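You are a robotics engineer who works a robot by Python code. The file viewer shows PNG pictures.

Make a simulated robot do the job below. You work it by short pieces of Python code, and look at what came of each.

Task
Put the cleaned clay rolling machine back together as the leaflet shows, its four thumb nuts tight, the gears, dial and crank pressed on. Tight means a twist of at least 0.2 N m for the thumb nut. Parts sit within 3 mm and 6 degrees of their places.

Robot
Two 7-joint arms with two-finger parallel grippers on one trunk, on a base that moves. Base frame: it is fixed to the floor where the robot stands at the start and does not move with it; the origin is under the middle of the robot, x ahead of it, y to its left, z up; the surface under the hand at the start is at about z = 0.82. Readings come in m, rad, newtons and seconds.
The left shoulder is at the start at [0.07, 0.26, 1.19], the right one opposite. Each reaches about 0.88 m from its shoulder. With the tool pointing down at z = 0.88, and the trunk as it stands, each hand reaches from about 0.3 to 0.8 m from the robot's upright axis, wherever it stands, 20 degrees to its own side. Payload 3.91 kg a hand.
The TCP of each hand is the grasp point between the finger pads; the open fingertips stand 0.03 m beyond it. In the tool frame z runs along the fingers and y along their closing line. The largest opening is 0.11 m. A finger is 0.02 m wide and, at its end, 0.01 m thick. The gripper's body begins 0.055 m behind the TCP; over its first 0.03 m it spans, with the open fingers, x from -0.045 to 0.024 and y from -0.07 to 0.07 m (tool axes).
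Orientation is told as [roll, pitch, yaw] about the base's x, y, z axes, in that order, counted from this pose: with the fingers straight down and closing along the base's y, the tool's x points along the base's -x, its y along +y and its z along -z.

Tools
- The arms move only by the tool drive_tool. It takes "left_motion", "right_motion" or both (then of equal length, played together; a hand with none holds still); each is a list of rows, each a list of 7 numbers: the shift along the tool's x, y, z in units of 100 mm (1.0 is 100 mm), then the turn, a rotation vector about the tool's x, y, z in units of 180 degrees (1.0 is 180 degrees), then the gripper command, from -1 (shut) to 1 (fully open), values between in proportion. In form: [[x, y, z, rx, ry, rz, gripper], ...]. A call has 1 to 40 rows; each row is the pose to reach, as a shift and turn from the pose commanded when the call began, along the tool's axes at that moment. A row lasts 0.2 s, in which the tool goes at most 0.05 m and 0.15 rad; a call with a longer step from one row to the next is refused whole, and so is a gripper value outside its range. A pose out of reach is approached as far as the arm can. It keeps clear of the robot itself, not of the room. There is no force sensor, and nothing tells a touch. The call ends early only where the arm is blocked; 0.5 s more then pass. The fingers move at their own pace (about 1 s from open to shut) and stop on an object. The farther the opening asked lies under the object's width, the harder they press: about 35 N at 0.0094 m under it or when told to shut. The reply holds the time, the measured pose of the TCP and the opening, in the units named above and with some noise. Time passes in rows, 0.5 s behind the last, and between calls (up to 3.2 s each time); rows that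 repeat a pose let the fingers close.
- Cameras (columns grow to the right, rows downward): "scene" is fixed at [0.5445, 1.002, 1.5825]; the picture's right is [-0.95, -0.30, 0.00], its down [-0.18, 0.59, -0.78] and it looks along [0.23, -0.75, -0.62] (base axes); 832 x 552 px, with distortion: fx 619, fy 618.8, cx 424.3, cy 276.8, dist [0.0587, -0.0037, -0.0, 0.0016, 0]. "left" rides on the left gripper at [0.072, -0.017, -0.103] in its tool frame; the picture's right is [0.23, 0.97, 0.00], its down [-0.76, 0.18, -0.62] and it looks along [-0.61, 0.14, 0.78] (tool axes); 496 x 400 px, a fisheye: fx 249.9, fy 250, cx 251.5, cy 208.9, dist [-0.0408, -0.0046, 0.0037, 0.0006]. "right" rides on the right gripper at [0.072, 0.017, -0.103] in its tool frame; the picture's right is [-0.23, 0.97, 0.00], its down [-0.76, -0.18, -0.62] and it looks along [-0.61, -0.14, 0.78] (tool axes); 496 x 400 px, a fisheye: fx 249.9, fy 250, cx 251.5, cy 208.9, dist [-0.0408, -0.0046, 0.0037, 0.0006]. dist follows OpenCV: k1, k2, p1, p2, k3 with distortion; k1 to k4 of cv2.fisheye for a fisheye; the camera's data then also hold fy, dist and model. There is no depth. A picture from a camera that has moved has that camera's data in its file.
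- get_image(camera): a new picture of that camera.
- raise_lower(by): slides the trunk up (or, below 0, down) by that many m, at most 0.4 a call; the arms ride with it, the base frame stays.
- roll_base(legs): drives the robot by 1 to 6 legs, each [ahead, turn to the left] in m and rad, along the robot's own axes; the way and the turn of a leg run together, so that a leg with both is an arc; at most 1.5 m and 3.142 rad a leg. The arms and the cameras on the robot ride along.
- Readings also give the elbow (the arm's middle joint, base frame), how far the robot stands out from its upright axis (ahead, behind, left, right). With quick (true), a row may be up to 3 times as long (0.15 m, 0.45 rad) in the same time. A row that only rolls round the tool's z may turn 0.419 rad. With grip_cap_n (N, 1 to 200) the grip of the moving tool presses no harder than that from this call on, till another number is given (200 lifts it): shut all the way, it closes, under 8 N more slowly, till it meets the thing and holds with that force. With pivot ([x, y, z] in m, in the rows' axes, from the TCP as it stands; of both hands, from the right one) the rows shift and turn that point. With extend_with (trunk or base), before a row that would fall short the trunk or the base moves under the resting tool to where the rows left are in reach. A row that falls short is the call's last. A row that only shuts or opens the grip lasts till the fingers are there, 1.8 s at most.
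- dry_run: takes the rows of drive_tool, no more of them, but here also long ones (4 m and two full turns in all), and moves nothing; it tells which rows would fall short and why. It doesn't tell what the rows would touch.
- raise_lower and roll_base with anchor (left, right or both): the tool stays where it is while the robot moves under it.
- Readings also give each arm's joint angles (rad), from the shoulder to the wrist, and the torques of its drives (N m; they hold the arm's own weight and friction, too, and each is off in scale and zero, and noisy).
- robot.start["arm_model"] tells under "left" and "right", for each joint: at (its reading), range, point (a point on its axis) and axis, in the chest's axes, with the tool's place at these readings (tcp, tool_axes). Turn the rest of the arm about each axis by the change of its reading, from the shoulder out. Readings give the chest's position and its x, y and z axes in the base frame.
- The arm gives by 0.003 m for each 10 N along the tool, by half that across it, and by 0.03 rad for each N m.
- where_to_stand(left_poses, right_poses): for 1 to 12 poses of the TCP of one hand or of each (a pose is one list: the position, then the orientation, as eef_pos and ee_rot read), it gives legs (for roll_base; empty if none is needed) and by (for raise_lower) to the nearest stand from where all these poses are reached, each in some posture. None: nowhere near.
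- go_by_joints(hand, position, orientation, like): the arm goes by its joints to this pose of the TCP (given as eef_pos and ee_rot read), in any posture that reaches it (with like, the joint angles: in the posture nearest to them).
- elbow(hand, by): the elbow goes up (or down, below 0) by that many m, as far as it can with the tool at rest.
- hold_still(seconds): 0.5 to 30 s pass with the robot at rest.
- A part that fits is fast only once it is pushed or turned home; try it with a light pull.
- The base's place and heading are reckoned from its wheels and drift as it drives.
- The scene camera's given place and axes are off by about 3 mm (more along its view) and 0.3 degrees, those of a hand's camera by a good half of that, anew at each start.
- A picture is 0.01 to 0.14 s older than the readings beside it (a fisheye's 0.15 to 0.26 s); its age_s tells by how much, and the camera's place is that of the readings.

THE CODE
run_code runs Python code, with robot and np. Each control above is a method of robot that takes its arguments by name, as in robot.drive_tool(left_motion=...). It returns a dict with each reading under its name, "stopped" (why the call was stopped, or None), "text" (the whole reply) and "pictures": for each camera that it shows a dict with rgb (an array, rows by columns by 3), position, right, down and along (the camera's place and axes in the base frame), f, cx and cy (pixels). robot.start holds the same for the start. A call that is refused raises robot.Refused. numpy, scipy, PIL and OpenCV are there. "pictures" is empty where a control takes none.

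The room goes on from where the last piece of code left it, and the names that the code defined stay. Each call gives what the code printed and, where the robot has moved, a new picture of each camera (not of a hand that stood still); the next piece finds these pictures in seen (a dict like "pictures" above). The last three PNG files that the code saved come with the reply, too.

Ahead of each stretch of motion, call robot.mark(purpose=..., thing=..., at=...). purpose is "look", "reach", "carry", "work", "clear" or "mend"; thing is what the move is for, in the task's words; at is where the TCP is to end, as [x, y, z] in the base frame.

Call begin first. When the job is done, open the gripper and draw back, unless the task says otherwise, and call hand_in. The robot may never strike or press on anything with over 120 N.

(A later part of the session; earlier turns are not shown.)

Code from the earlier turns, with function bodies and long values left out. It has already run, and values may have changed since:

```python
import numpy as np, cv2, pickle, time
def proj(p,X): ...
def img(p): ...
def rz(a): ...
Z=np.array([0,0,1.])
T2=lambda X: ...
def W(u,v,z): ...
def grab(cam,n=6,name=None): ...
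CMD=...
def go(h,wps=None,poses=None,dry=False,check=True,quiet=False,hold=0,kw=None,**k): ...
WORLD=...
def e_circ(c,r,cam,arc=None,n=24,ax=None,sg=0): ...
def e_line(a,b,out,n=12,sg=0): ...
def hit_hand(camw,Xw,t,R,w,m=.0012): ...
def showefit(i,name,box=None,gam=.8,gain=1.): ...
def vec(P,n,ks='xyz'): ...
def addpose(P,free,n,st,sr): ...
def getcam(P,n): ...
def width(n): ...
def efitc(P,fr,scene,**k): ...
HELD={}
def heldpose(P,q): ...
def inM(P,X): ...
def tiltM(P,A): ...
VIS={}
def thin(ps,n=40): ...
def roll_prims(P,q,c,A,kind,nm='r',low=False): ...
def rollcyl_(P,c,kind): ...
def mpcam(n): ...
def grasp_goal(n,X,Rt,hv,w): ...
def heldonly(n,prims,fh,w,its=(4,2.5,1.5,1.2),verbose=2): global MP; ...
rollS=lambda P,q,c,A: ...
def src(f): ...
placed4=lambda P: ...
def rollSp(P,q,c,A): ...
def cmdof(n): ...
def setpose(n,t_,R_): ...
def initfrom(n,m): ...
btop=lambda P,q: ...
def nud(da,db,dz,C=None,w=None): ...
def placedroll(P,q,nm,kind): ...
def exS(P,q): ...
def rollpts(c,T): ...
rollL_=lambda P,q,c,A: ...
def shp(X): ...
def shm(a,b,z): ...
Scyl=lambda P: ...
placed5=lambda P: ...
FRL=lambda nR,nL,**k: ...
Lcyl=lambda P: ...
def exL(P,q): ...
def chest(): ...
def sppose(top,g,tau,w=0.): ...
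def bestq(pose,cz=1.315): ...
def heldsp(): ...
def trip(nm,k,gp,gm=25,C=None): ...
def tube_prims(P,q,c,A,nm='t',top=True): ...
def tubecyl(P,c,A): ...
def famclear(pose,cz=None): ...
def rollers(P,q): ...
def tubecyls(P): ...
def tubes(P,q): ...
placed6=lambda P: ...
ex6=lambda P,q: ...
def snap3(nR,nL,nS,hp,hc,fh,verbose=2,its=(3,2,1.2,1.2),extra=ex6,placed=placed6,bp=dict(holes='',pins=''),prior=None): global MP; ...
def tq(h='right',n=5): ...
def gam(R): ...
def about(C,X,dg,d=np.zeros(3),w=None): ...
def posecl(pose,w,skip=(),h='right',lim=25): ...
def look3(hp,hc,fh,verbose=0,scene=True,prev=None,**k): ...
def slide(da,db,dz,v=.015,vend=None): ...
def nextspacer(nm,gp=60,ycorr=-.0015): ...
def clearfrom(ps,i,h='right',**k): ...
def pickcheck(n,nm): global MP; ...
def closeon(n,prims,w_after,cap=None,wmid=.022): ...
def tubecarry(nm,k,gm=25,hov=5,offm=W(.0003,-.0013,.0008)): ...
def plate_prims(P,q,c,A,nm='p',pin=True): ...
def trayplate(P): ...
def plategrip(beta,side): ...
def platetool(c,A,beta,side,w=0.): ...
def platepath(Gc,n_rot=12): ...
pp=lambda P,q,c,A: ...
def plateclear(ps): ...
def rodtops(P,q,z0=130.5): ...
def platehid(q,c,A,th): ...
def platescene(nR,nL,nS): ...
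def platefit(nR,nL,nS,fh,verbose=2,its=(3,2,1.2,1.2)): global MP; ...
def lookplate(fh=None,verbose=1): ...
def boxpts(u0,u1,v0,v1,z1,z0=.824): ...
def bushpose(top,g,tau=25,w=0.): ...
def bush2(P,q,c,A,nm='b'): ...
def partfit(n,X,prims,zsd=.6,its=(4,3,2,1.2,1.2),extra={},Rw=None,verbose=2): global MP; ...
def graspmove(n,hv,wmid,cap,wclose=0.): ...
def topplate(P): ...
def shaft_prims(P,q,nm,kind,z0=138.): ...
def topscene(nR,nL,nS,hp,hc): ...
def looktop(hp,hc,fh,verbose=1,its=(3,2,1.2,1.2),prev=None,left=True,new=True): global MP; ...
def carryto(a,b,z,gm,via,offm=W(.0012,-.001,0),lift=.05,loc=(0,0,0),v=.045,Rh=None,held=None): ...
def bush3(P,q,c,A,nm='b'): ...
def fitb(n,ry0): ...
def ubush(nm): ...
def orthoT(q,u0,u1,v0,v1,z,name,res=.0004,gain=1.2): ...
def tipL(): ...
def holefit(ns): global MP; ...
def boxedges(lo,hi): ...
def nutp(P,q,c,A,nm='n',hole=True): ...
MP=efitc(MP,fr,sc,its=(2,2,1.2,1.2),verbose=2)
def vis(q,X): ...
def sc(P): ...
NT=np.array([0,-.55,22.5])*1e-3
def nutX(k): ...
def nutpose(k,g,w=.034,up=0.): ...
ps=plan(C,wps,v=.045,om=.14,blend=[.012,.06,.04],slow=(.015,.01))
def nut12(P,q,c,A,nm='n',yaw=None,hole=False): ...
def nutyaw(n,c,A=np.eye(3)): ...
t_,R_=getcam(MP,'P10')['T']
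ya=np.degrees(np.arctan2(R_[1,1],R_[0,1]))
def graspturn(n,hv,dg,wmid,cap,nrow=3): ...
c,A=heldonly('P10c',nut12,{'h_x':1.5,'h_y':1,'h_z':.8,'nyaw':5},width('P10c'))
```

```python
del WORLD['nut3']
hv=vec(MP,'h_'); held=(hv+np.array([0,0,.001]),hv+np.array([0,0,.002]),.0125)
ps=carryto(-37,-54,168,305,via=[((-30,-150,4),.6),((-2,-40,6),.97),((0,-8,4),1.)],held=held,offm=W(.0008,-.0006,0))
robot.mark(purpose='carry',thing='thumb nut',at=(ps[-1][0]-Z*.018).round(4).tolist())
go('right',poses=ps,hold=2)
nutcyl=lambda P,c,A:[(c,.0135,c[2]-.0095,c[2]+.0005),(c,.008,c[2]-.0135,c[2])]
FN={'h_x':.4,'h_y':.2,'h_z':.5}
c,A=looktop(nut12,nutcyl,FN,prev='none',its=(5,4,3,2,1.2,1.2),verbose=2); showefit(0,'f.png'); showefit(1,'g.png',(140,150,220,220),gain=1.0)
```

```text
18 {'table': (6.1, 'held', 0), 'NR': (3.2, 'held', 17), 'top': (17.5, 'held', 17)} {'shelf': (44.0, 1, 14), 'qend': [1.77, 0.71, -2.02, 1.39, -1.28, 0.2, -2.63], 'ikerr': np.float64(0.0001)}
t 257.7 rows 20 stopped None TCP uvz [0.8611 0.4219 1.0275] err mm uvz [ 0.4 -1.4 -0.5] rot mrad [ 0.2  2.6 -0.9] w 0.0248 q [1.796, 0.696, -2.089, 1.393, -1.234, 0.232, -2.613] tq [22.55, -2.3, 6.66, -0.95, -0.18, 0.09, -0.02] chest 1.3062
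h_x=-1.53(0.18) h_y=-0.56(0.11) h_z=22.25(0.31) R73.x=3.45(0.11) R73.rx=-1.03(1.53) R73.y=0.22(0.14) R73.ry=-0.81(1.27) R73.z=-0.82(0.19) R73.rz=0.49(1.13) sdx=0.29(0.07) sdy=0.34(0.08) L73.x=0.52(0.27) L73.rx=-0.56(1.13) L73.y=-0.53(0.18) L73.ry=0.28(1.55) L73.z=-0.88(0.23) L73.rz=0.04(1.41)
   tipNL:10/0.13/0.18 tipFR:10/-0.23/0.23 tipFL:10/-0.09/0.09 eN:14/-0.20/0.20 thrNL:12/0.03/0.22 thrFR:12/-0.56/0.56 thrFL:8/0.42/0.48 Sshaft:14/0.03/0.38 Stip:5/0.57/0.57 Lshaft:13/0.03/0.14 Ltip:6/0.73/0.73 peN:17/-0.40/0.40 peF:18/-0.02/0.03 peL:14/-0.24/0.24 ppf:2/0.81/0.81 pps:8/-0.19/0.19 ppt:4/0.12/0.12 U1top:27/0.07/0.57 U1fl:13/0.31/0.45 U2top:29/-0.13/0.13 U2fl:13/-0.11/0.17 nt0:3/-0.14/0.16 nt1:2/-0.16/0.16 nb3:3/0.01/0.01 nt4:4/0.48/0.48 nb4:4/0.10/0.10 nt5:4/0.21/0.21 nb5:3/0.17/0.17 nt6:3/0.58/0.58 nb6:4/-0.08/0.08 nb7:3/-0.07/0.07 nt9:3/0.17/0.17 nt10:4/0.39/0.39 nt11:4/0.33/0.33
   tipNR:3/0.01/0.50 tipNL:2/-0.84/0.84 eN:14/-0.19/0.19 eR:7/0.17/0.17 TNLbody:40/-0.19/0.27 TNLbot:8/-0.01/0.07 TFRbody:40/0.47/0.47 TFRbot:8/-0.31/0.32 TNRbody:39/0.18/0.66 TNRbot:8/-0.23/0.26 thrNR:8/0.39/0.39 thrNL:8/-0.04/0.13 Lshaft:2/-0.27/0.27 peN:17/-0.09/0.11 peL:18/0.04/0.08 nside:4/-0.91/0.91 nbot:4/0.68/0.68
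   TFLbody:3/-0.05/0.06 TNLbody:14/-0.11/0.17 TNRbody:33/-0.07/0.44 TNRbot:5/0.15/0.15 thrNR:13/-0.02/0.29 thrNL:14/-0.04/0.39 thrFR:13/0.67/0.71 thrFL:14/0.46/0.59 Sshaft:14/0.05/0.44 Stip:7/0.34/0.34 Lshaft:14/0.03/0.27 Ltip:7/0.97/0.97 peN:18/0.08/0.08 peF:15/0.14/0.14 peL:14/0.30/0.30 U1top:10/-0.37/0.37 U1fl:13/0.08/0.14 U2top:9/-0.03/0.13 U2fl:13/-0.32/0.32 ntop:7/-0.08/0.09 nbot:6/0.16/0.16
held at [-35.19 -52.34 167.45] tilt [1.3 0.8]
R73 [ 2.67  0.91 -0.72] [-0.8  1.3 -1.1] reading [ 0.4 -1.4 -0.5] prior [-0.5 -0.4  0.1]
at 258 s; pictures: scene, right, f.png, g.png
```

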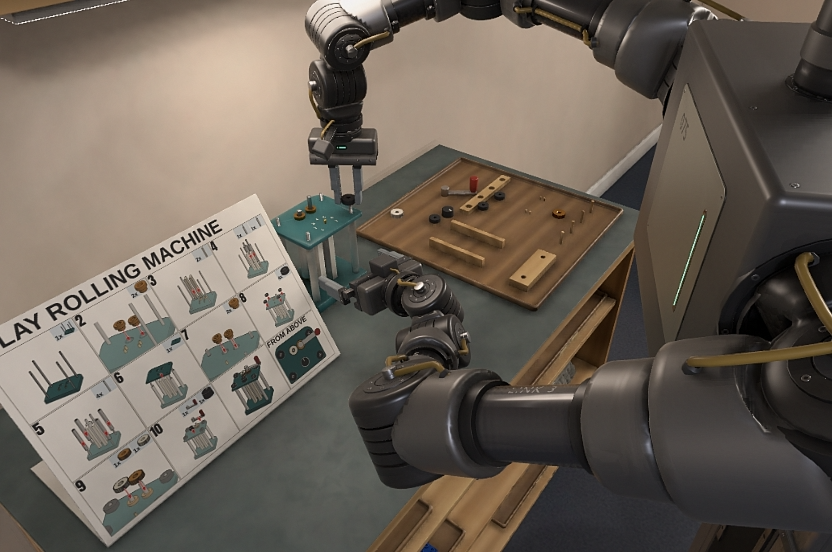

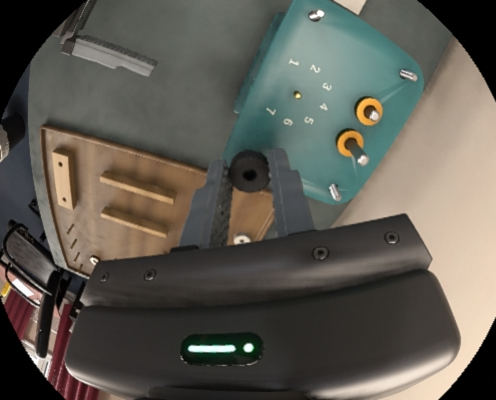

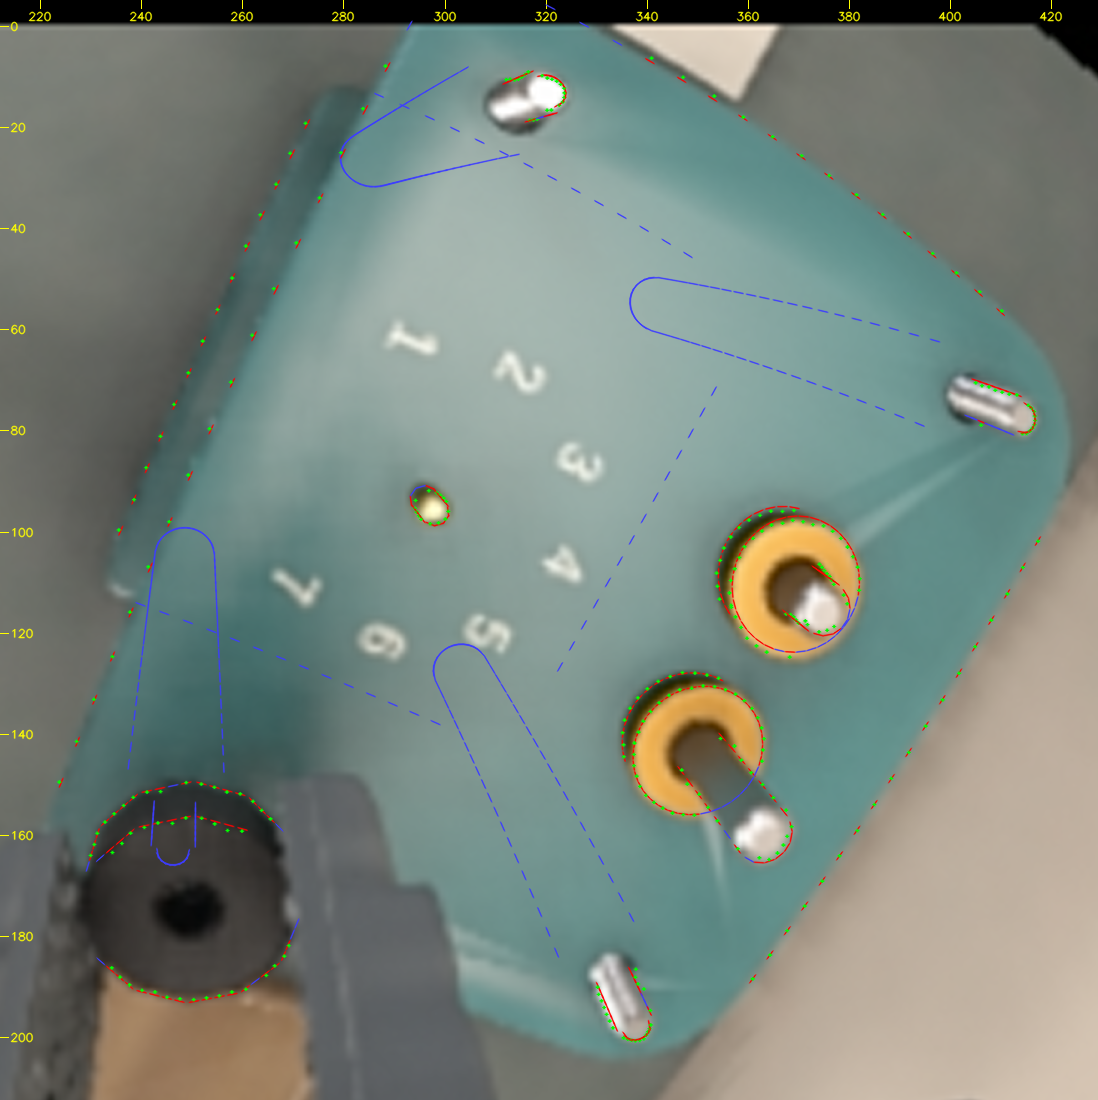

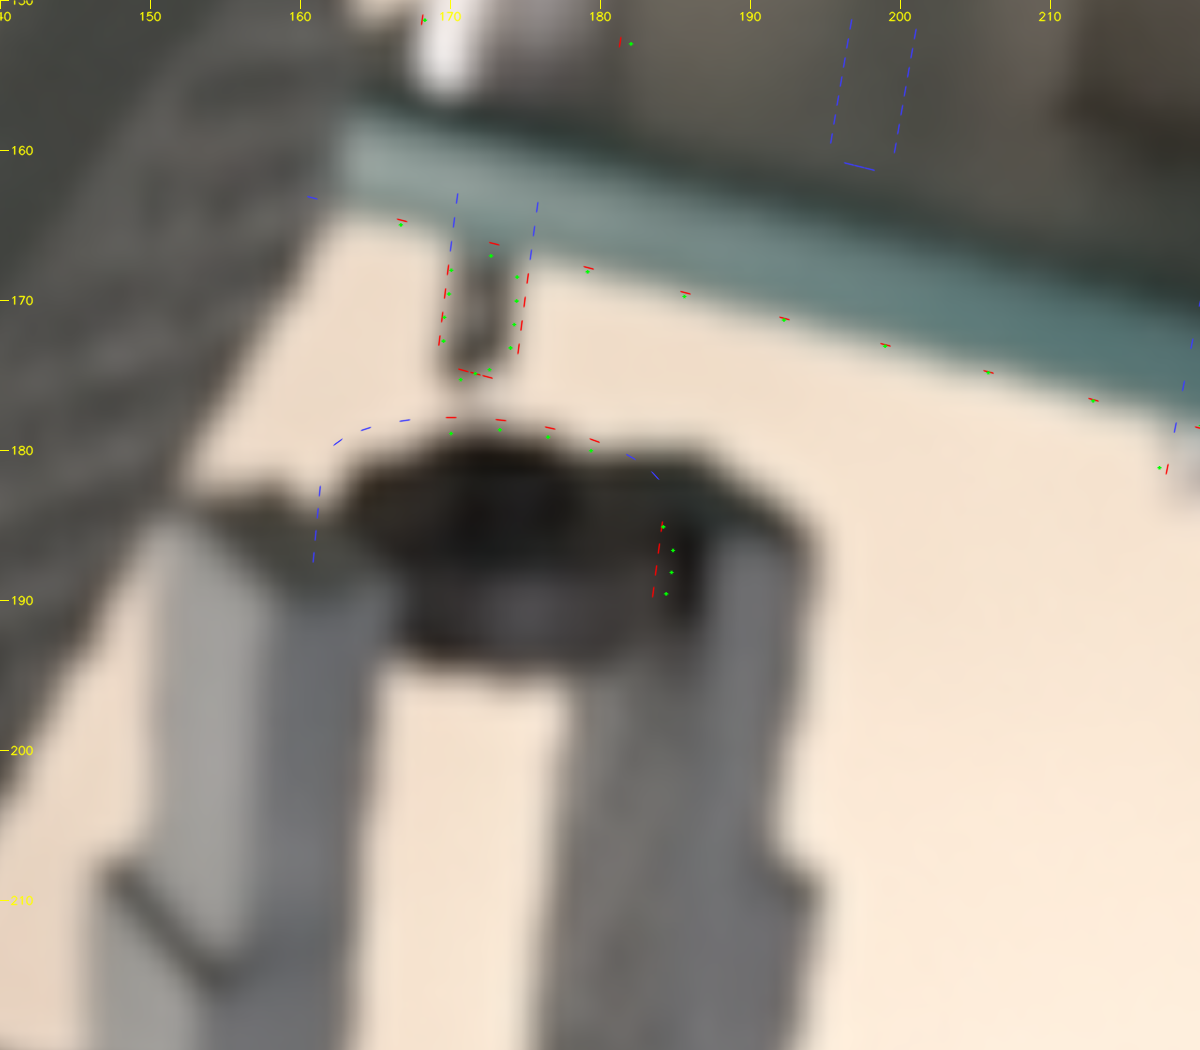

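```python
MP.update(nC=3.,ncr=6.5)
def nutp(P,q,c,A,nm='n',hole=True):
    cam=q['position']; z=A[:,2]*1e-3; h=(cam-c)@A[:,2]; pr={}; r=P['nR']*1e-3
    if h>.02:
        pr[nm+'top']=e_circ(c,r,cam,None,48,A); pr[nm+'bot']=e_circ(c-z*P['nH'],r,cam,[100,260],48,A)
        if hole and q['cam']=='right': pr[nm+'hole']=e_circ(c,P['nr']*1e-3,cam,None,16,A)
    else:
        pr[nm+'utop']=e_circ(c,r,cam,[145,215],60,A); pr[nm+'ucol']=e_circ(c-z*(P['nH']+P['nC']),P['ncr']*1e-3,cam,[-40,40],36,A)
    return pr
print(e_circ(np.zeros(3),.01,np.array([.1,0,-.03]),[145,215],24)[0])
FT={'Ta':.4,'Tb':.4,'Tz':.3,'Tyaw':2,'U1a':.5,'U1b':.5,'U1z':.5,'U2a':.5,'U2b':.5,'U2z':.5,'SSa':.5,'SSb':.5,'LLa':.5,'LLb':.5,'nC':1}
def multi(js,hps,fh,its=(2,1.2,1.2),verbose=1):
    global MP
    scs=[topscene('R%d'%j,'L%d'%j,'S%d'%j,hp,hc) for j,(hp,hc) in zip(js,hps)]; fr=dict(fh); fr.update(sdx=1,sdy=1)
    for j in js: addpose(MP,fr,'R%d'%j,.8,1.8); addpose(MP,fr,'L%d'%j,1,1.8)
    MP=efitc(MP,fr,lambda P:sum([s(P) for s in scs],[]),verbose=verbose,its=its)
multi([72,73],[(None,None),(nut12,nutcyl)],{**FT,**FN},verbose=2)
c,A=heldpose(MP,getcam(MP,'R73')); print(inM(MP,c),tiltM(MP,A)); showefit(3,'f.png'); showefit(4,'g.png',(140,150,220,220),gain=1.0)
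```

```text
[[ 0.0082 -0.0057  0.    ]
 [ 0.0098 -0.002   0.    ]
 [ 0.0098  0.002   0.    ]
 [ 0.0082  0.0057  0.    ]]
Ta=0.40(0.08) Tb=-0.70(0.10) Tz=135.80(0.11) Tyaw=-0.95(1.40) U1a=25.19(0.12) U1b=13.65(0.13) U1z=141.00(0.19) U2a=25.26(0.10) U2b=-14.06(0.11) U2z=141.20(0.15) SSa=24.71(0.18) SSb=14.01(0.15) LLa=24.85(0.14) LLb=-13.70(0.15) nC=2.04(0.35) h_x=-1.29(0.15) h_y=-0.51(0.11) h_z=21.77(0.25) sdx=0.27(0.05) sdy=0.45(0.08) R72.x=0.22(0.09) R72.rx=0.89(1.04) R72.y=-1.59(0.13) R72.ry=-0.36(1.02) R72.z=-1.71(0.15) R72.rz=0.28(1.09) L72.x=-0.19(0.28) L72.rx=-0.15(1.14) L72.y=-0.95(0.19) L72.ry=0.83(1.53) L72.z=-0.76(0.24) L72.rz=0.49(1.43) R73.x=3.42(0.12) R73.rx=-1.14(1.54) R73.y=0.31(0.15) R73.ry=-0.61(1.30) R73.z=-0.69(0.20) R73.rz=0.14(1.14) L73.x=0.31(0.28) L73.rx=-0.20(1.14) L73.y=-0.47(0.19) L73.ry=0.40(1.55) L73.z=-0.72(0.24) L73.rz=0.42(1.42)
   tipNR:10/-0.16/0.35 tipNL:3/0.39/0.73 tipFR:10/-0.16/0.26 tipFL:2/0.42/0.63 eN:2/-0.27/0.27 eF:3/-0.42/0.42 eR:12/-0.11/0.14 TFRbody:28/-0.14/0.29 TFRbot:14/-0.69/0.69 TNRbody:26/-0.05/0.16 TNRbot:10/-0.54/0.54 thrNR:14/0.38/0.38 thrNL:14/-0.54/0.54 thrFR:14/-0.11/0.11 thrFL:10/-0.27/0.38 Sshaft:7/0.22/0.28 Stip:4/-0.20/0.49 Lshaft:12/-0.23/0.36 Ltip:5/0.19/0.25 peN:18/0.05/0.10 peF:8/-0.01/0.03 peL:6/0.29/0.29 ppf:4/0.42/0.42 pps:8/0.10/0.13 ppt:4/0.15/0.15 U1top:15/-0.04/0.17 U1fl:5/-0.27/0.27 U2top:30/-0.14/0.20 U2fl:13/-0.60/0.60
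   tipNR:3/-0.65/0.65 tipNL:3/-0.30/0.30 eN:14/-0.15/0.15 eR:7/-0.16/0.18 TNLbody:39/-0.20/0.25 TNLbot:8/-0.00/0.06 TFRbody:40/0.42/0.43 TFRbot:8/-0.13/0.18 TNRbody:38/0.32/0.34 TNRbot:9/0.02/0.07 thrNR:8/0.01/0.21 thrNL:8/0.15/0.19 peN:17/-0.00/0.12 peL:18/0.14/0.17
   TFLbody:3/-0.12/0.15 TNLbody:15/-0.05/0.13 TNRbody:35/-0.06/0.20 TNRbot:4/0.11/0.12 thrNR:13/0.40/0.40 thrNL:14/-0.07/0.45 thrFL:14/0.33/0.51 Sshaft:14/0.41/0.46 Stip:7/0.18/0.19 Lshaft:7/-0.32/0.54 Ltip:7/-0.24/0.37 peN:18/0.13/0.13 peF:9/0.14/0.14 peL:14/0.39/0.39 U1top:9/0.10/0.42 U1fl:13/-0.12/0.13 U2top:4/0.01/0.39 U2fl:6/-0.24/0.24
   tipNL:10/0.09/0.13 tipFR:10/-0.25/0.25 tipFL:10/-0.15/0.15 eN:14/-0.25/0.25 thrNL:12/0.04/0.22 thrFR:12/-0.57/0.57 thrFL:8/0.37/0.43 Sshaft:14/-0.16/0.29 Stip:6/0.44/0.44 Lshaft:13/-0.01/0.11 Ltip:6/0.58/0.58 peN:17/-0.26/0.26 peF:18/-0.02/0.03 peL:14/-0.15/0.15 ppf:2/0.87/0.87 pps:8/-0.12/0.15 ppt:4/0.05/0.10 U1top:31/-0.19/0.20 U1fl:13/-0.08/0.08 U2top:29/-0.11/0.14 U2fl:13/-0.08/0.12 nt0:3/-0.04/0.26 nt1:1/-0.07/0.07 nb3:3/0.04/0.04 nt4:4/0.47/0.47 nb4:4/0.11/0.11 nt5:4/0.24/0.24 nb5:3/0.19/0.19 nt6:3/0.62/0.62 nb6:4/-0.04/0.04 nb7:3/0.01/0.01 nt9:3/0.30/0.30 nt10:4/0.52/0.52 nt11:4/0.45/0.45
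   tipNR:3/-0.11/0.36 tipNL:2/-1.04/1.04 eN:14/-0.17/0.17 eR:6/0.03/0.13 TNLbody:40/-0.21/0.25 TNLbot:8/0.02/0.05 TFRbody:40/0.46/0.46 TFRbot:8/-0.27/0.32 TNRbody:39/0.20/0.60 TNRbot:8/-0.19/0.21 thrNR:8/0.38/0.38 thrNL:8/-0.06/0.13 Lshaft:2/-0.32/0.38 peN:17/0.04/0.09 peL:18/0.05/0.10 nutop:7/-0.32/0.32 nucol:8/0.08/0.10
   TFLbody:3/-0.09/0.10 TNLbody:14/-0.06/0.15 TNRbody:33/-0.10/0.35 TNRbot:4/-0.01/0.11 thrNR:13/-0.08/0.27 thrNL:14/-0.07/0.43 thrFR:13/0.71/0.75 thrFL:14/0.39/0.54 Sshaft:14/0.12/0.54 Stip:7/0.12/0.20 Lshaft:14/0.03/0.24 Ltip:7/0.85/0.85 peN:18/0.11/0.11 peF:15/0.11/0.11 peL:14/0.34/0.34 U1top:10/-0.24/0.24 U1fl:13/-0.11/0.12 U2top:10/-0.05/0.13 U2fl:13/-0.22/0.23 ntop:7/0.01/0.06 nbot:6/0.13/0.16
[-35.3572 -52.0563 168.0582] [1.4155 0.9887]
at 258 s; pictures: f.png, g.png
```

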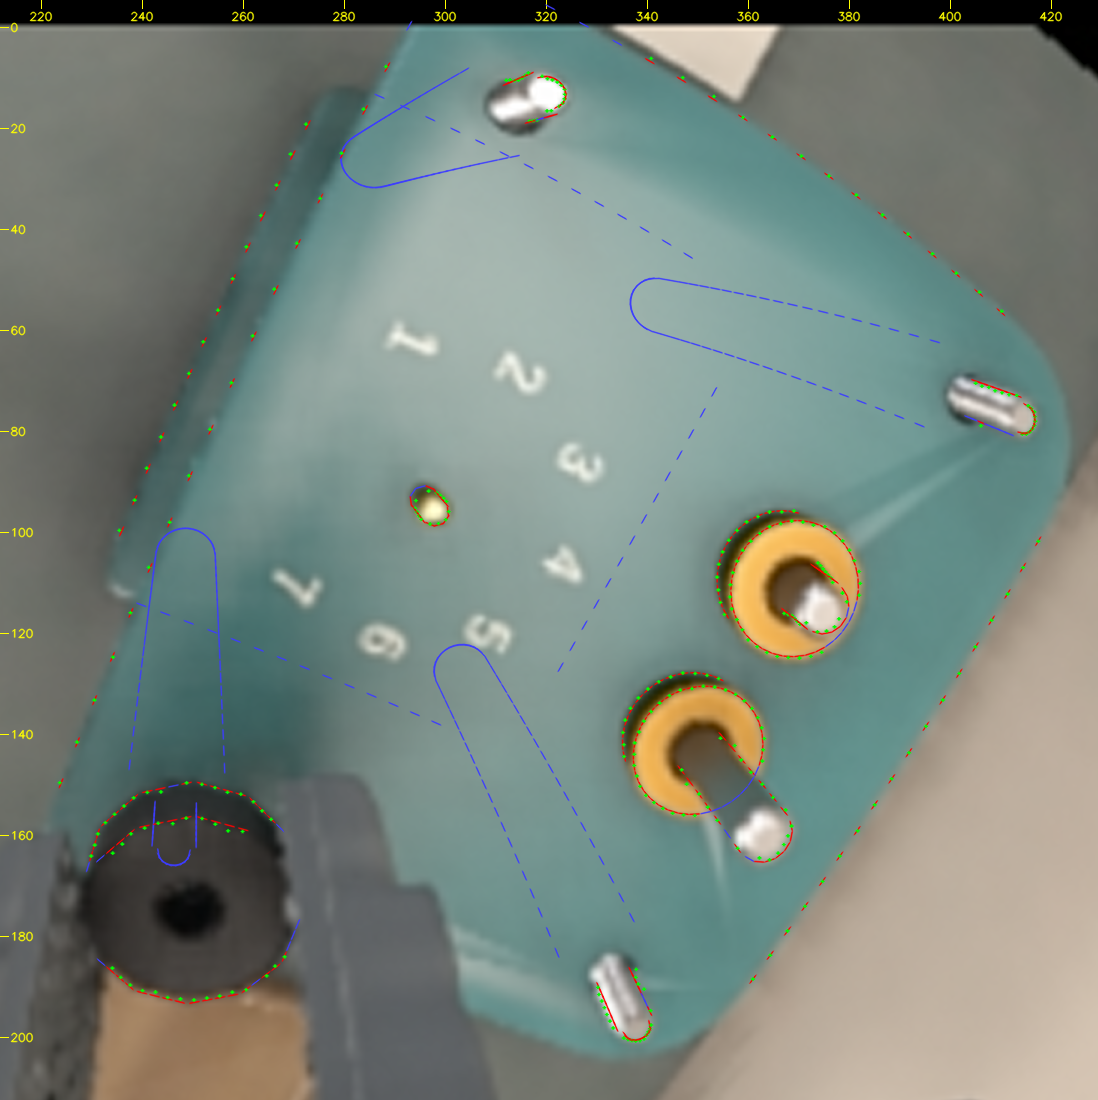

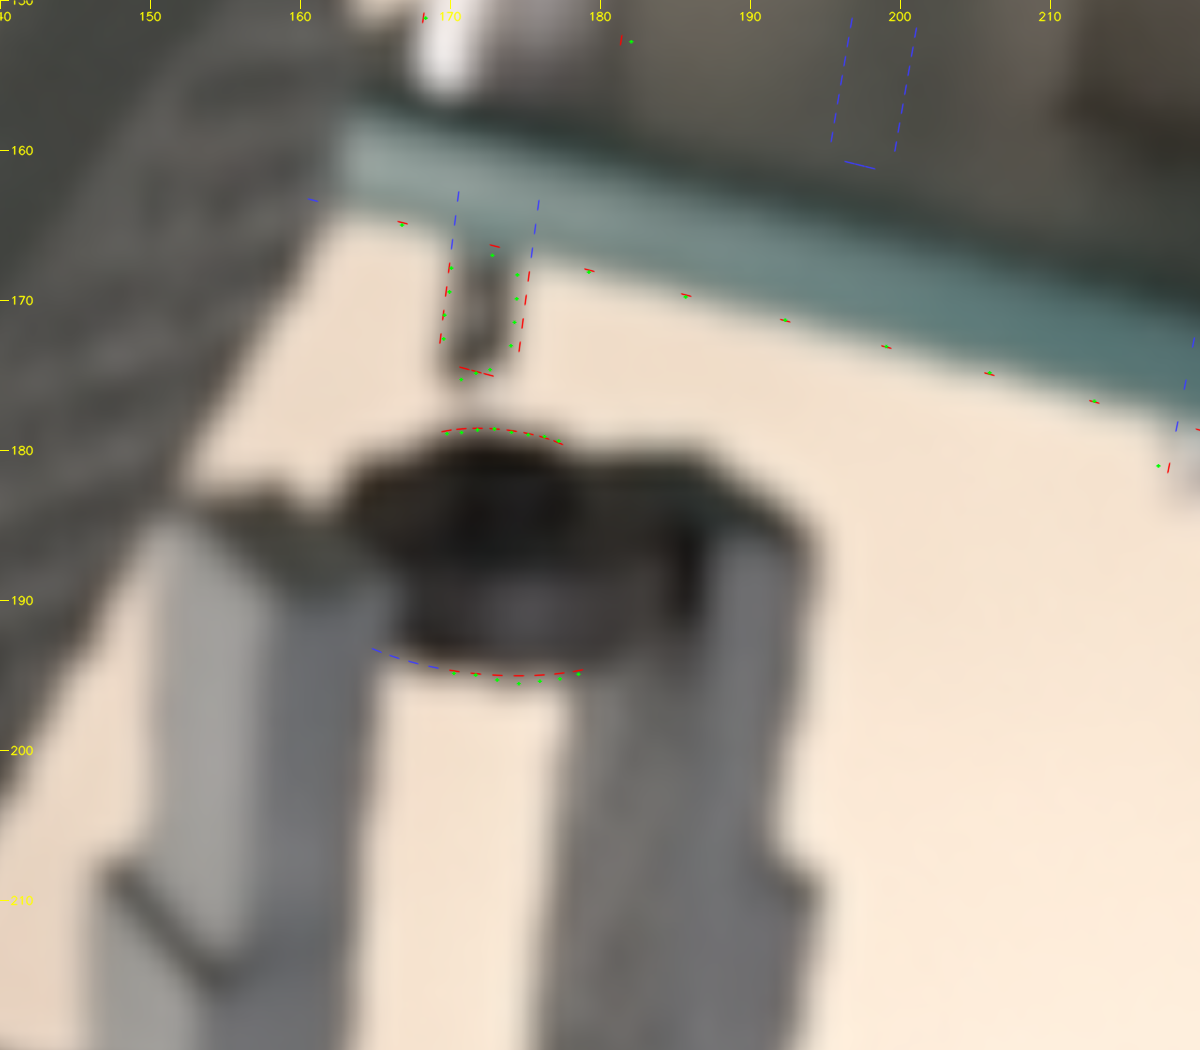

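```python
MP['nC']=2.6
go('right',poses=[nud(-1.2,-1.3,-1.5),nud(-1.6,-1.8,-3.6)],hold=2)
c,A=looktop(nut12,nutcyl,FN); showefit(1,'g.png',(140,150,220,220),gain=1.0)
```

```text
t 258.5 rows 4 stopped None TCP uvz [0.8594 0.4226 1.0246] err mm uvz [0.3 1.2 0.2] rot mrad [-1.5  1.4 -0.9] w 0.0248 q [1.792, 0.702, -2.087, 1.405, -1.23, 0.223, -2.608] tq [22.8, -2.83, 6.86, -1.41, -0.27, 0.2, -0.09] chest 1.3062
h_x=-1.22(0.14) h_y=-0.50(0.11) h_z=21.62(0.24) R74.x=1.73(0.11) R74.rx=-1.07(1.51) R74.y=-1.07(0.13) R74.ry=-0.14(1.25) R74.z=-0.53(0.18) R74.rz=0.18(1.12) sdx=0.20(0.07) sdy=0.48(0.08) L74.x=-0.25(0.27) L74.rx=0.18(1.13) L74.y=-1.17(0.19) L74.ry=0.43(1.53) L74.z=-0.61(0.23) L74.rz=0.20(1.41)
held at [-37.52 -53.98 165.19] tilt [0.9 1.4]
R74 [ 2.07  0.81 -0.01] [-1.4  0.9 -2. ] reading [0.3 1.2 0.2] prior [0.1 1.3 0.5]
at 259 s; pictures: scene, g.png
```

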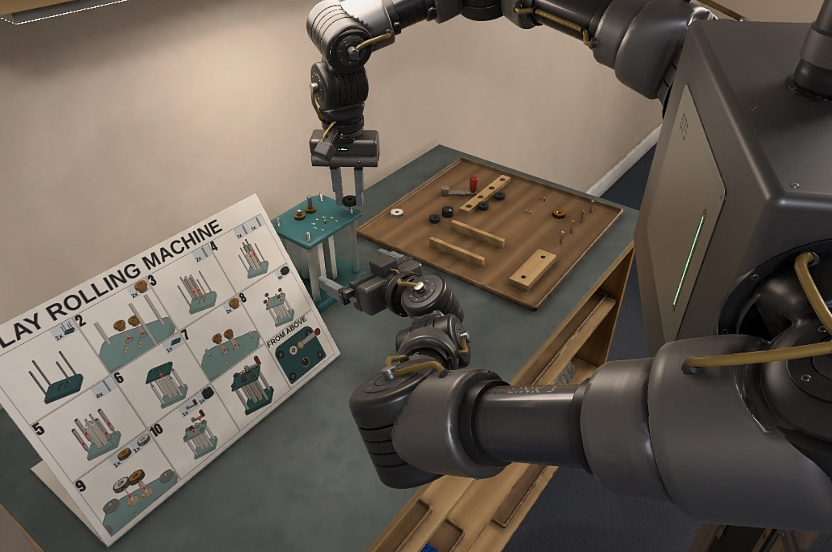

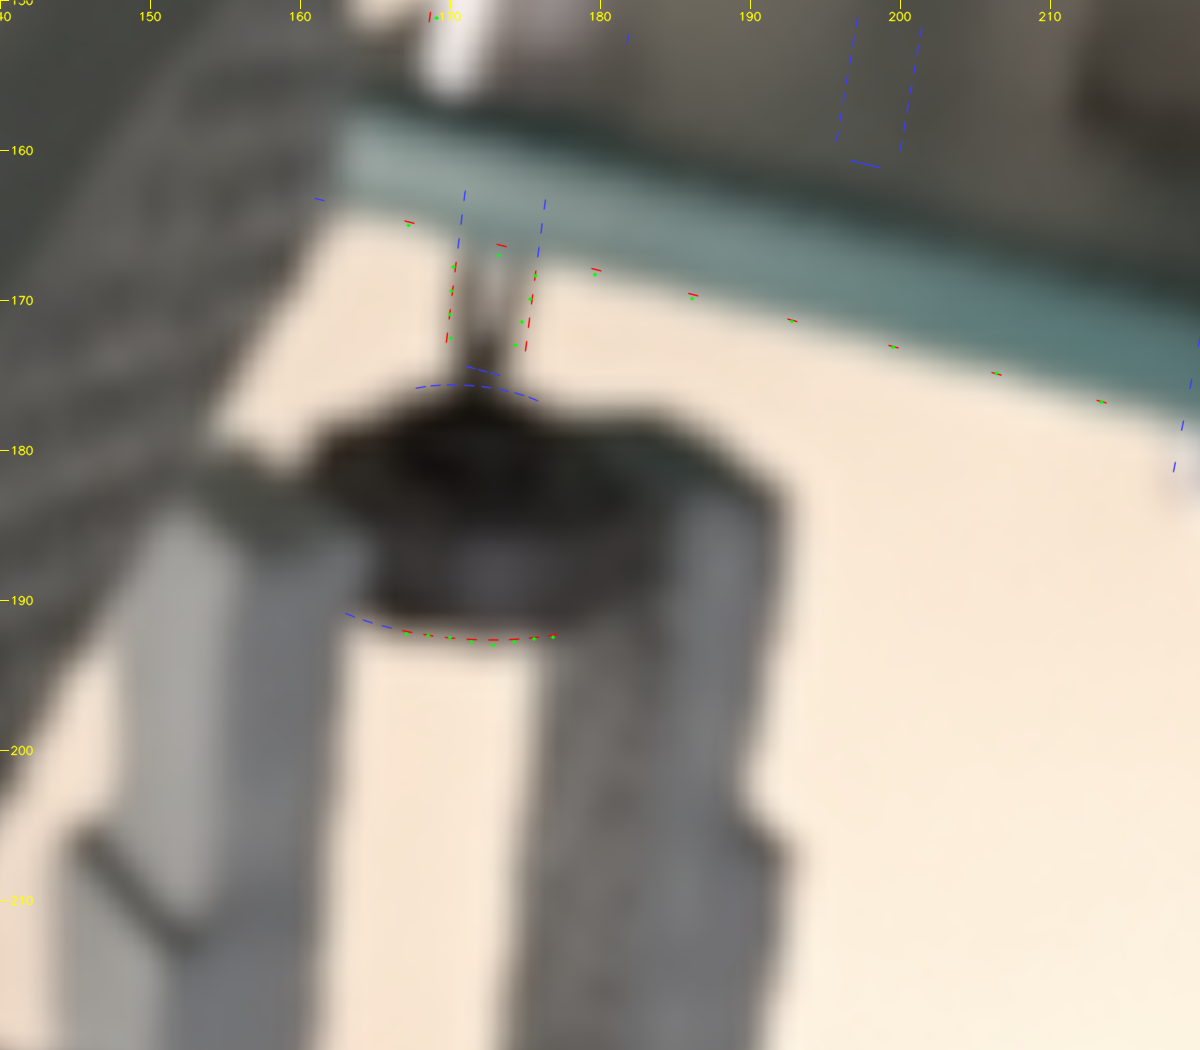

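```python
print(robot.get_image(camera='right').keys())
go('right',poses=[nud(.3,0,-2),nud(.3,0,-4),nud(.3,0,-5.5)],hold=2)
c,A=looktop(nut12,nutcyl,FN); showefit(1,'g.png',(140,150,220,220),gain=1.0); showefit(0,'f.png',(210,120,290,200),gain=1.8)
```

```text
dict_keys(['stopped', 'text', 'taken', 'pictures'])
t 259.7 rows 5 stopped None TCP uvz [0.8591 0.4227 1.0188] err mm uvz [-0.2  1.2 -0.1] rot mrad [-1.5  1.4 -0.9] w 0.0248 q [1.78, 0.7, -2.089, 1.4, -1.222, 0.218, -2.608] tq [22.21, -2.98, 7.1, -0.76, -0.16, 0.25, -0.04] chest 1.3062
h_x=-1.20(0.15) h_y=-0.48(0.12) h_z=21.64(0.23) R75.x=2.48(0.10) R75.rx=-1.17(1.50) R75.y=-1.04(0.13) R75.ry=-0.69(1.23) R75.z=0.02(0.16) R75.rz=0.64(1.09) sdx=0.26(0.07) sdy=0.46(0.08) L75.x=-0.06(0.27) L75.rx=0.36(1.13) L75.y=-0.94(0.19) L75.ry=0.23(1.54) L75.z=-0.61(0.23) L75.rz=0.49(1.42)
held at [-37.13 -53.76 159.51] tilt [1.2 1.4]
R75 [ 2.17  1.   -0.17] [-1.4  1.2 -2. ] reading [-0.2  1.2 -0.1] prior [-0.5  1.2 -0.2]
at 260 s; pictures: scene, right, g.png, f.png
```

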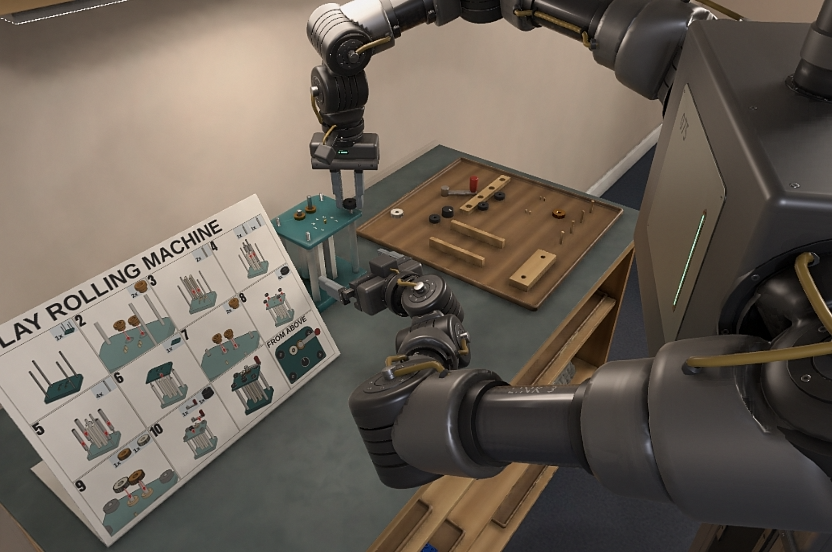

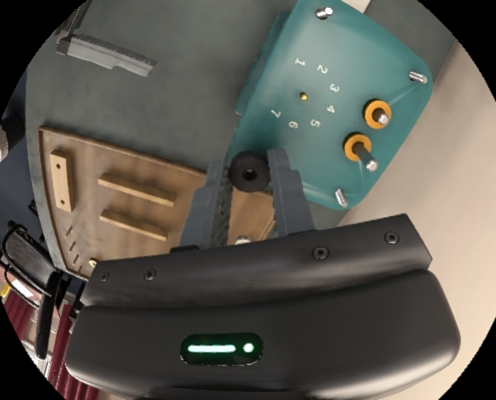

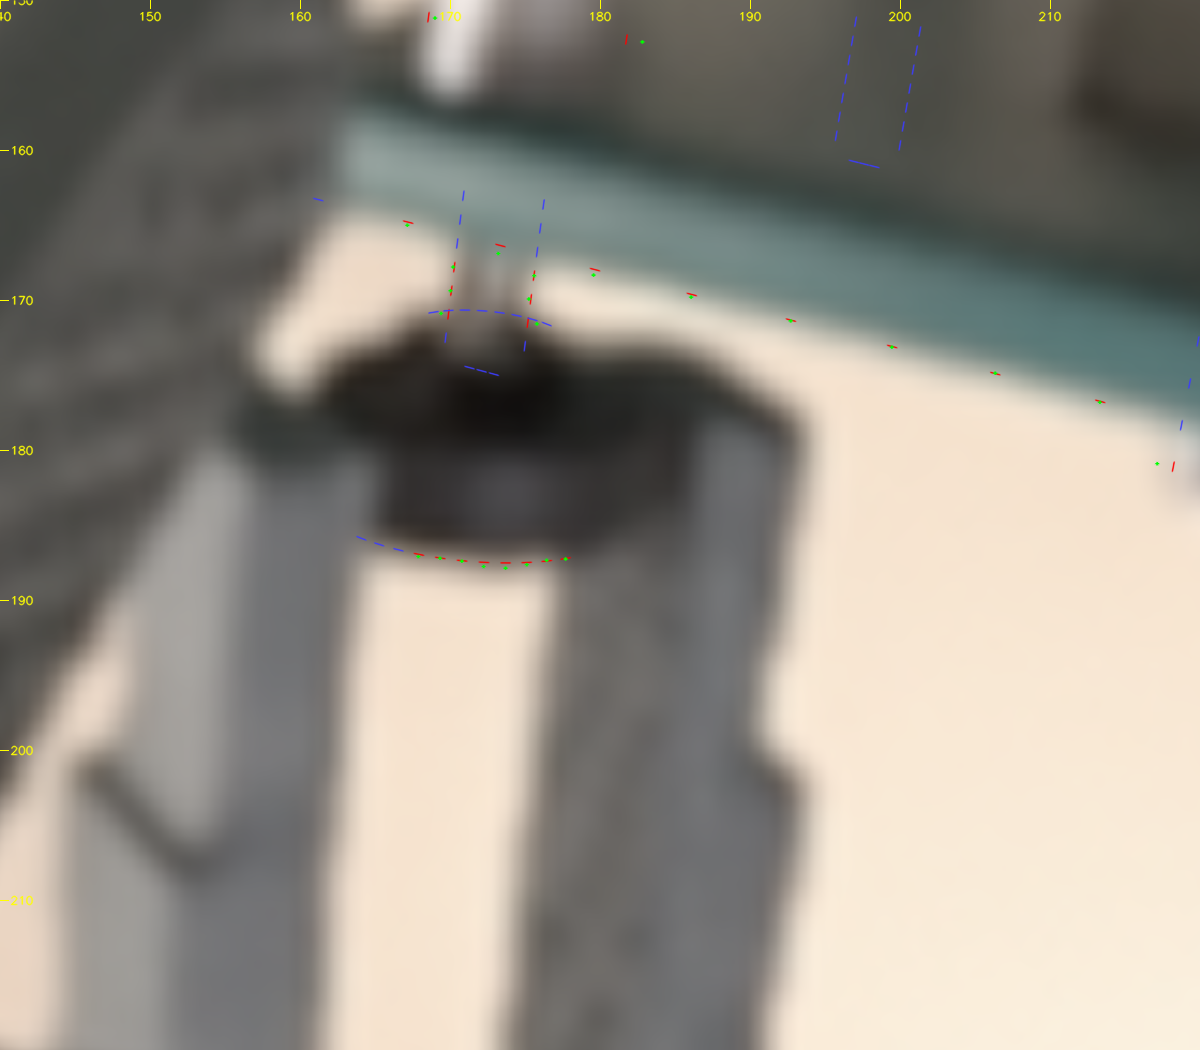

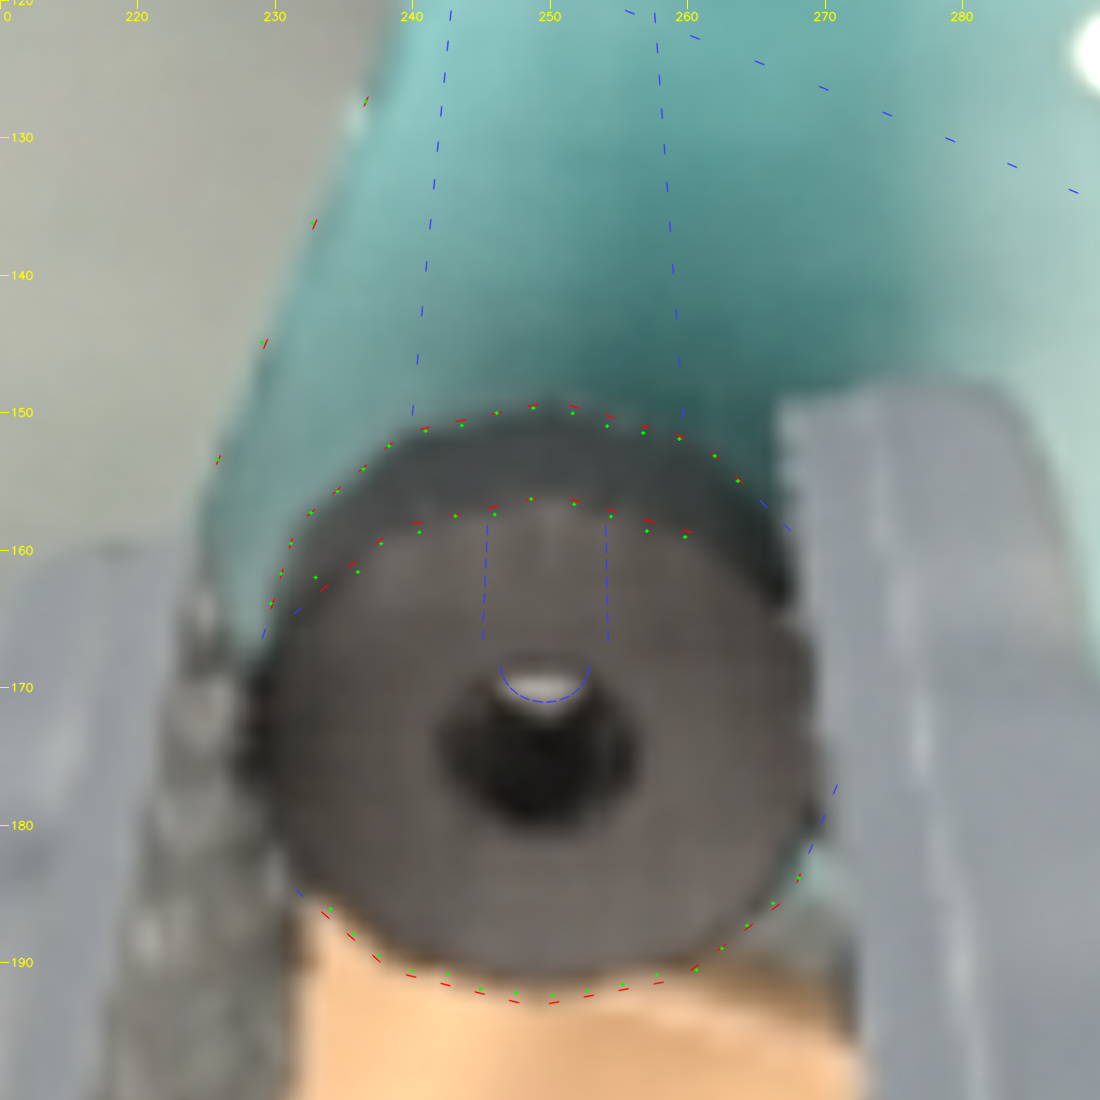

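```python
go('right',poses=[nud(0,0,-1.5),nud(0,0,-3)],hold=2)
c,A=looktop(nut12,nutcyl,FN); showefit(1,'g.png',(140,150,220,220),gain=1.0); showefit(0,'f.png',(210,120,290,200),gain=1.8)
```

```text
t 260.7 rows 4 stopped None TCP uvz [0.8607 0.4222 1.0158] err mm uvz [ 1.3  0.8 -0.1] rot mrad [ 0.2  2.6 -0.9] w 0.0248 q [1.775, 0.702, -2.089, 1.398, -1.216, 0.215, -2.609] tq [22.55, -1.81, 6.68, -1.31, -0.32, 0.18, -0.05] chest 1.3062
h_x=-1.17(0.15) h_y=-0.47(0.13) h_z=21.59(0.24) R76.x=1.71(0.10) R76.rx=-1.05(1.49) R76.y=-0.44(0.12) R76.ry=-1.00(1.24) R76.z=-0.14(0.17) R76.rz=0.38(1.09) sdx=0.25(0.07) sdy=0.48(0.08) L76.x=0.02(0.28) L76.rx=0.30(1.12) L76.y=-0.80(0.19) L76.ry=0.32(1.58) L76.z=-0.58(0.23) L76.rz=0.38(1.41)
held at [-37.22 -53.82 156.59] tilt [1.1 0.9]
R76 [ 2.08  0.9  -0.13] [-0.9  1.1 -0.6] reading [ 1.3  0.8 -0.1] prior [0.3 0.8 0. ]
at 261 s; pictures: scene, g.png, f.png
```

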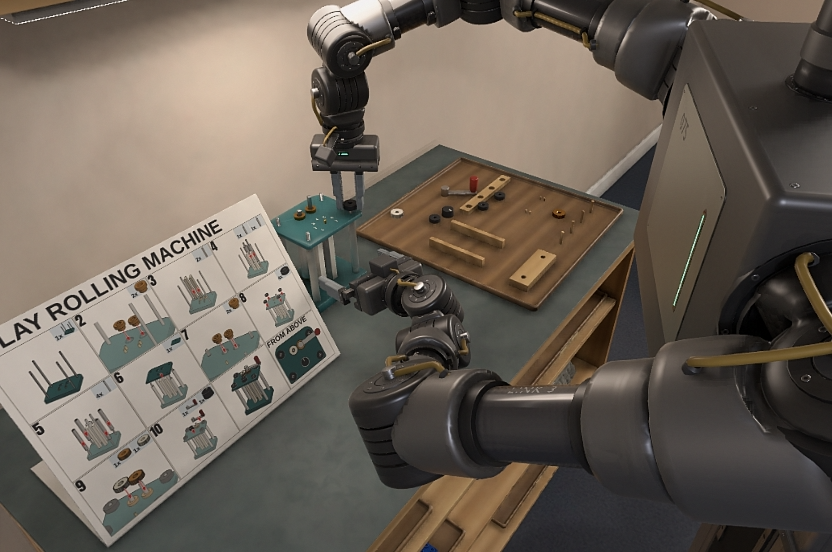

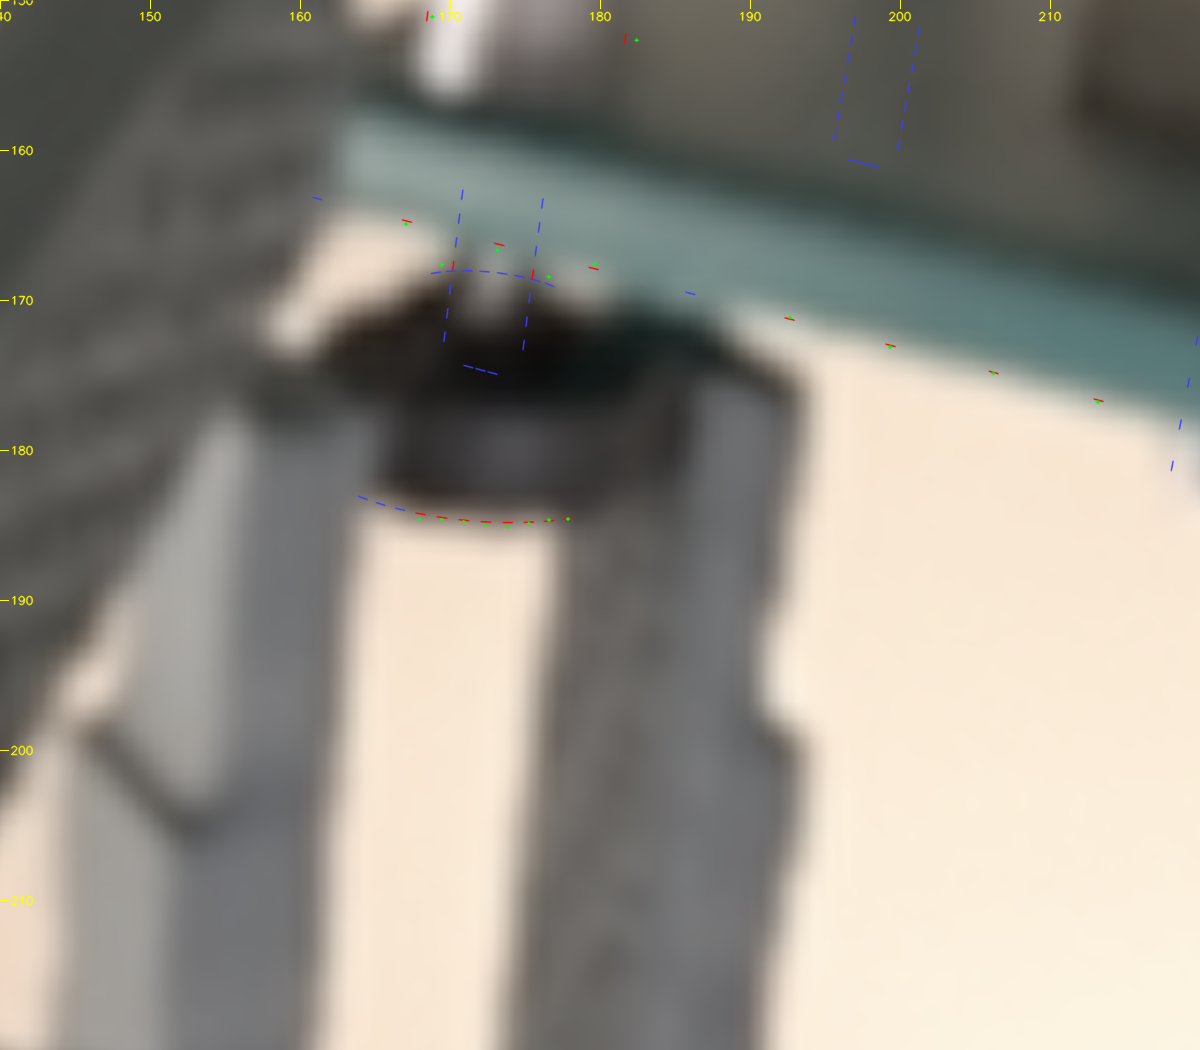

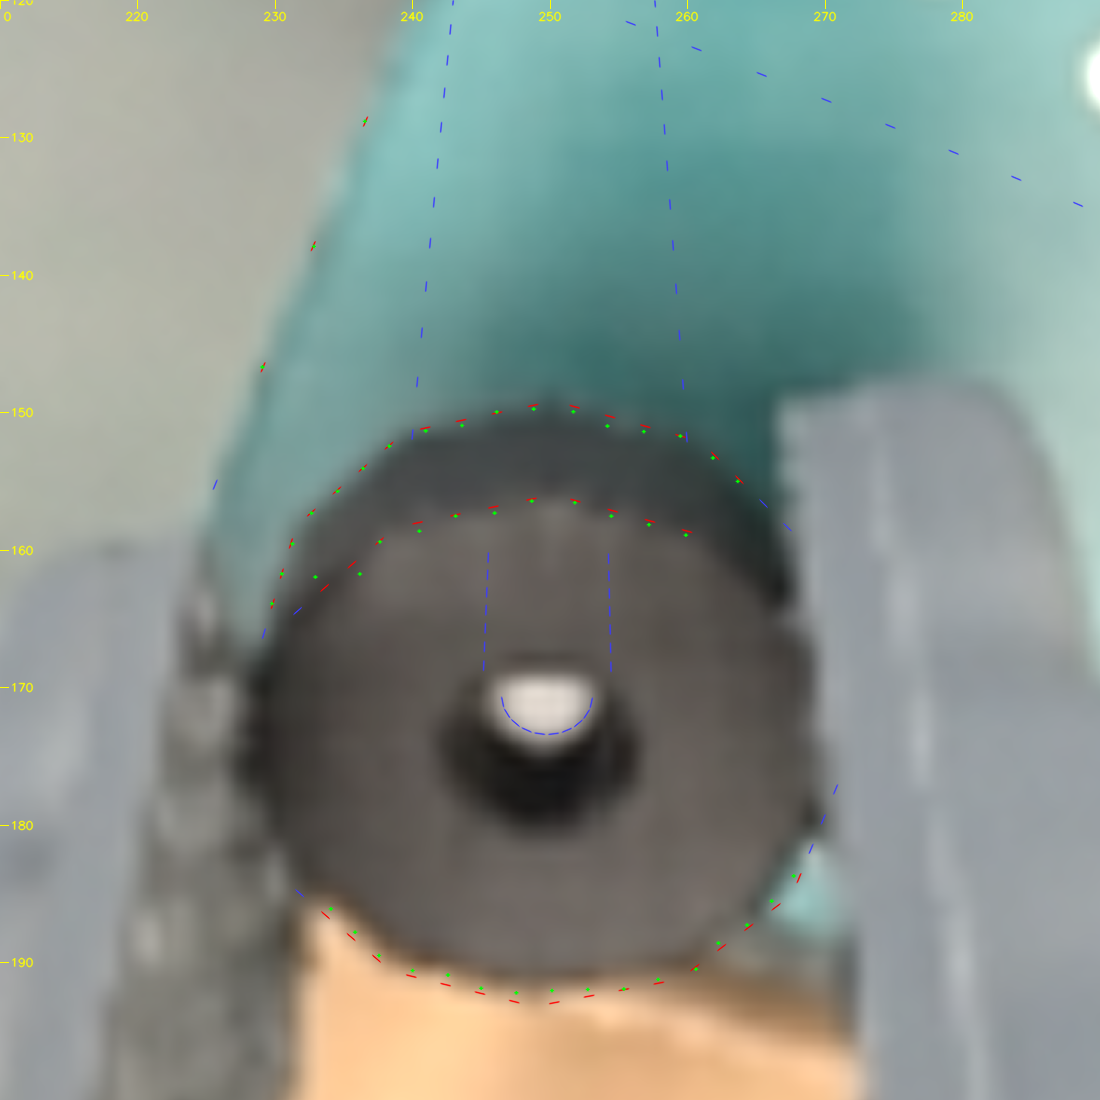

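```python
go('right',poses=[nud(0,0,-1.6),nud(0,0,-3.2)],hold=2)
c,A=looktop(nut12,nutcyl,FN); showefit(0,'f.png',(210,120,290,200),gain=1.8)
```

```text
t 261.6 rows 4 stopped None TCP uvz [0.859  0.4221 1.0128] err mm uvz [-0.4  0.6  0.1] rot mrad [-0.3 -0.2 -0.9] w 0.0248 q [1.77, 0.702, -2.089, 1.398, -1.211, 0.209, -2.609] tq [21.86, -2.51, 7.03, -0.64, -0.33, 0.49, -0.01] chest 1.3062
h_x=-1.14(0.15) h_y=-0.46(0.12) h_z=21.53(0.23) R77.x=3.23(0.09) R77.rx=-0.78(1.46) R77.y=-0.92(0.12) R77.ry=-0.25(1.19) R77.z=0.07(0.16) R77.rz=-0.12(1.12) sdx=0.29(0.07) sdy=0.46(0.08) L77.x=-0.03(0.28) L77.rx=0.12(1.12) L77.y=-1.01(0.19) L77.ry=0.36(1.57) L77.z=-0.67(0.23) L77.rz=0.62(1.42)
held at [-36.65 -54.25 153.66] tilt [0.  0.9]
R77 [2.63 0.43 0.07] [-0.9  0.  -1.2] reading [-0.4  0.6  0.1] prior [-0.7  0.3  0. ]
at 262 s; pictures: scene, right, f.png
```

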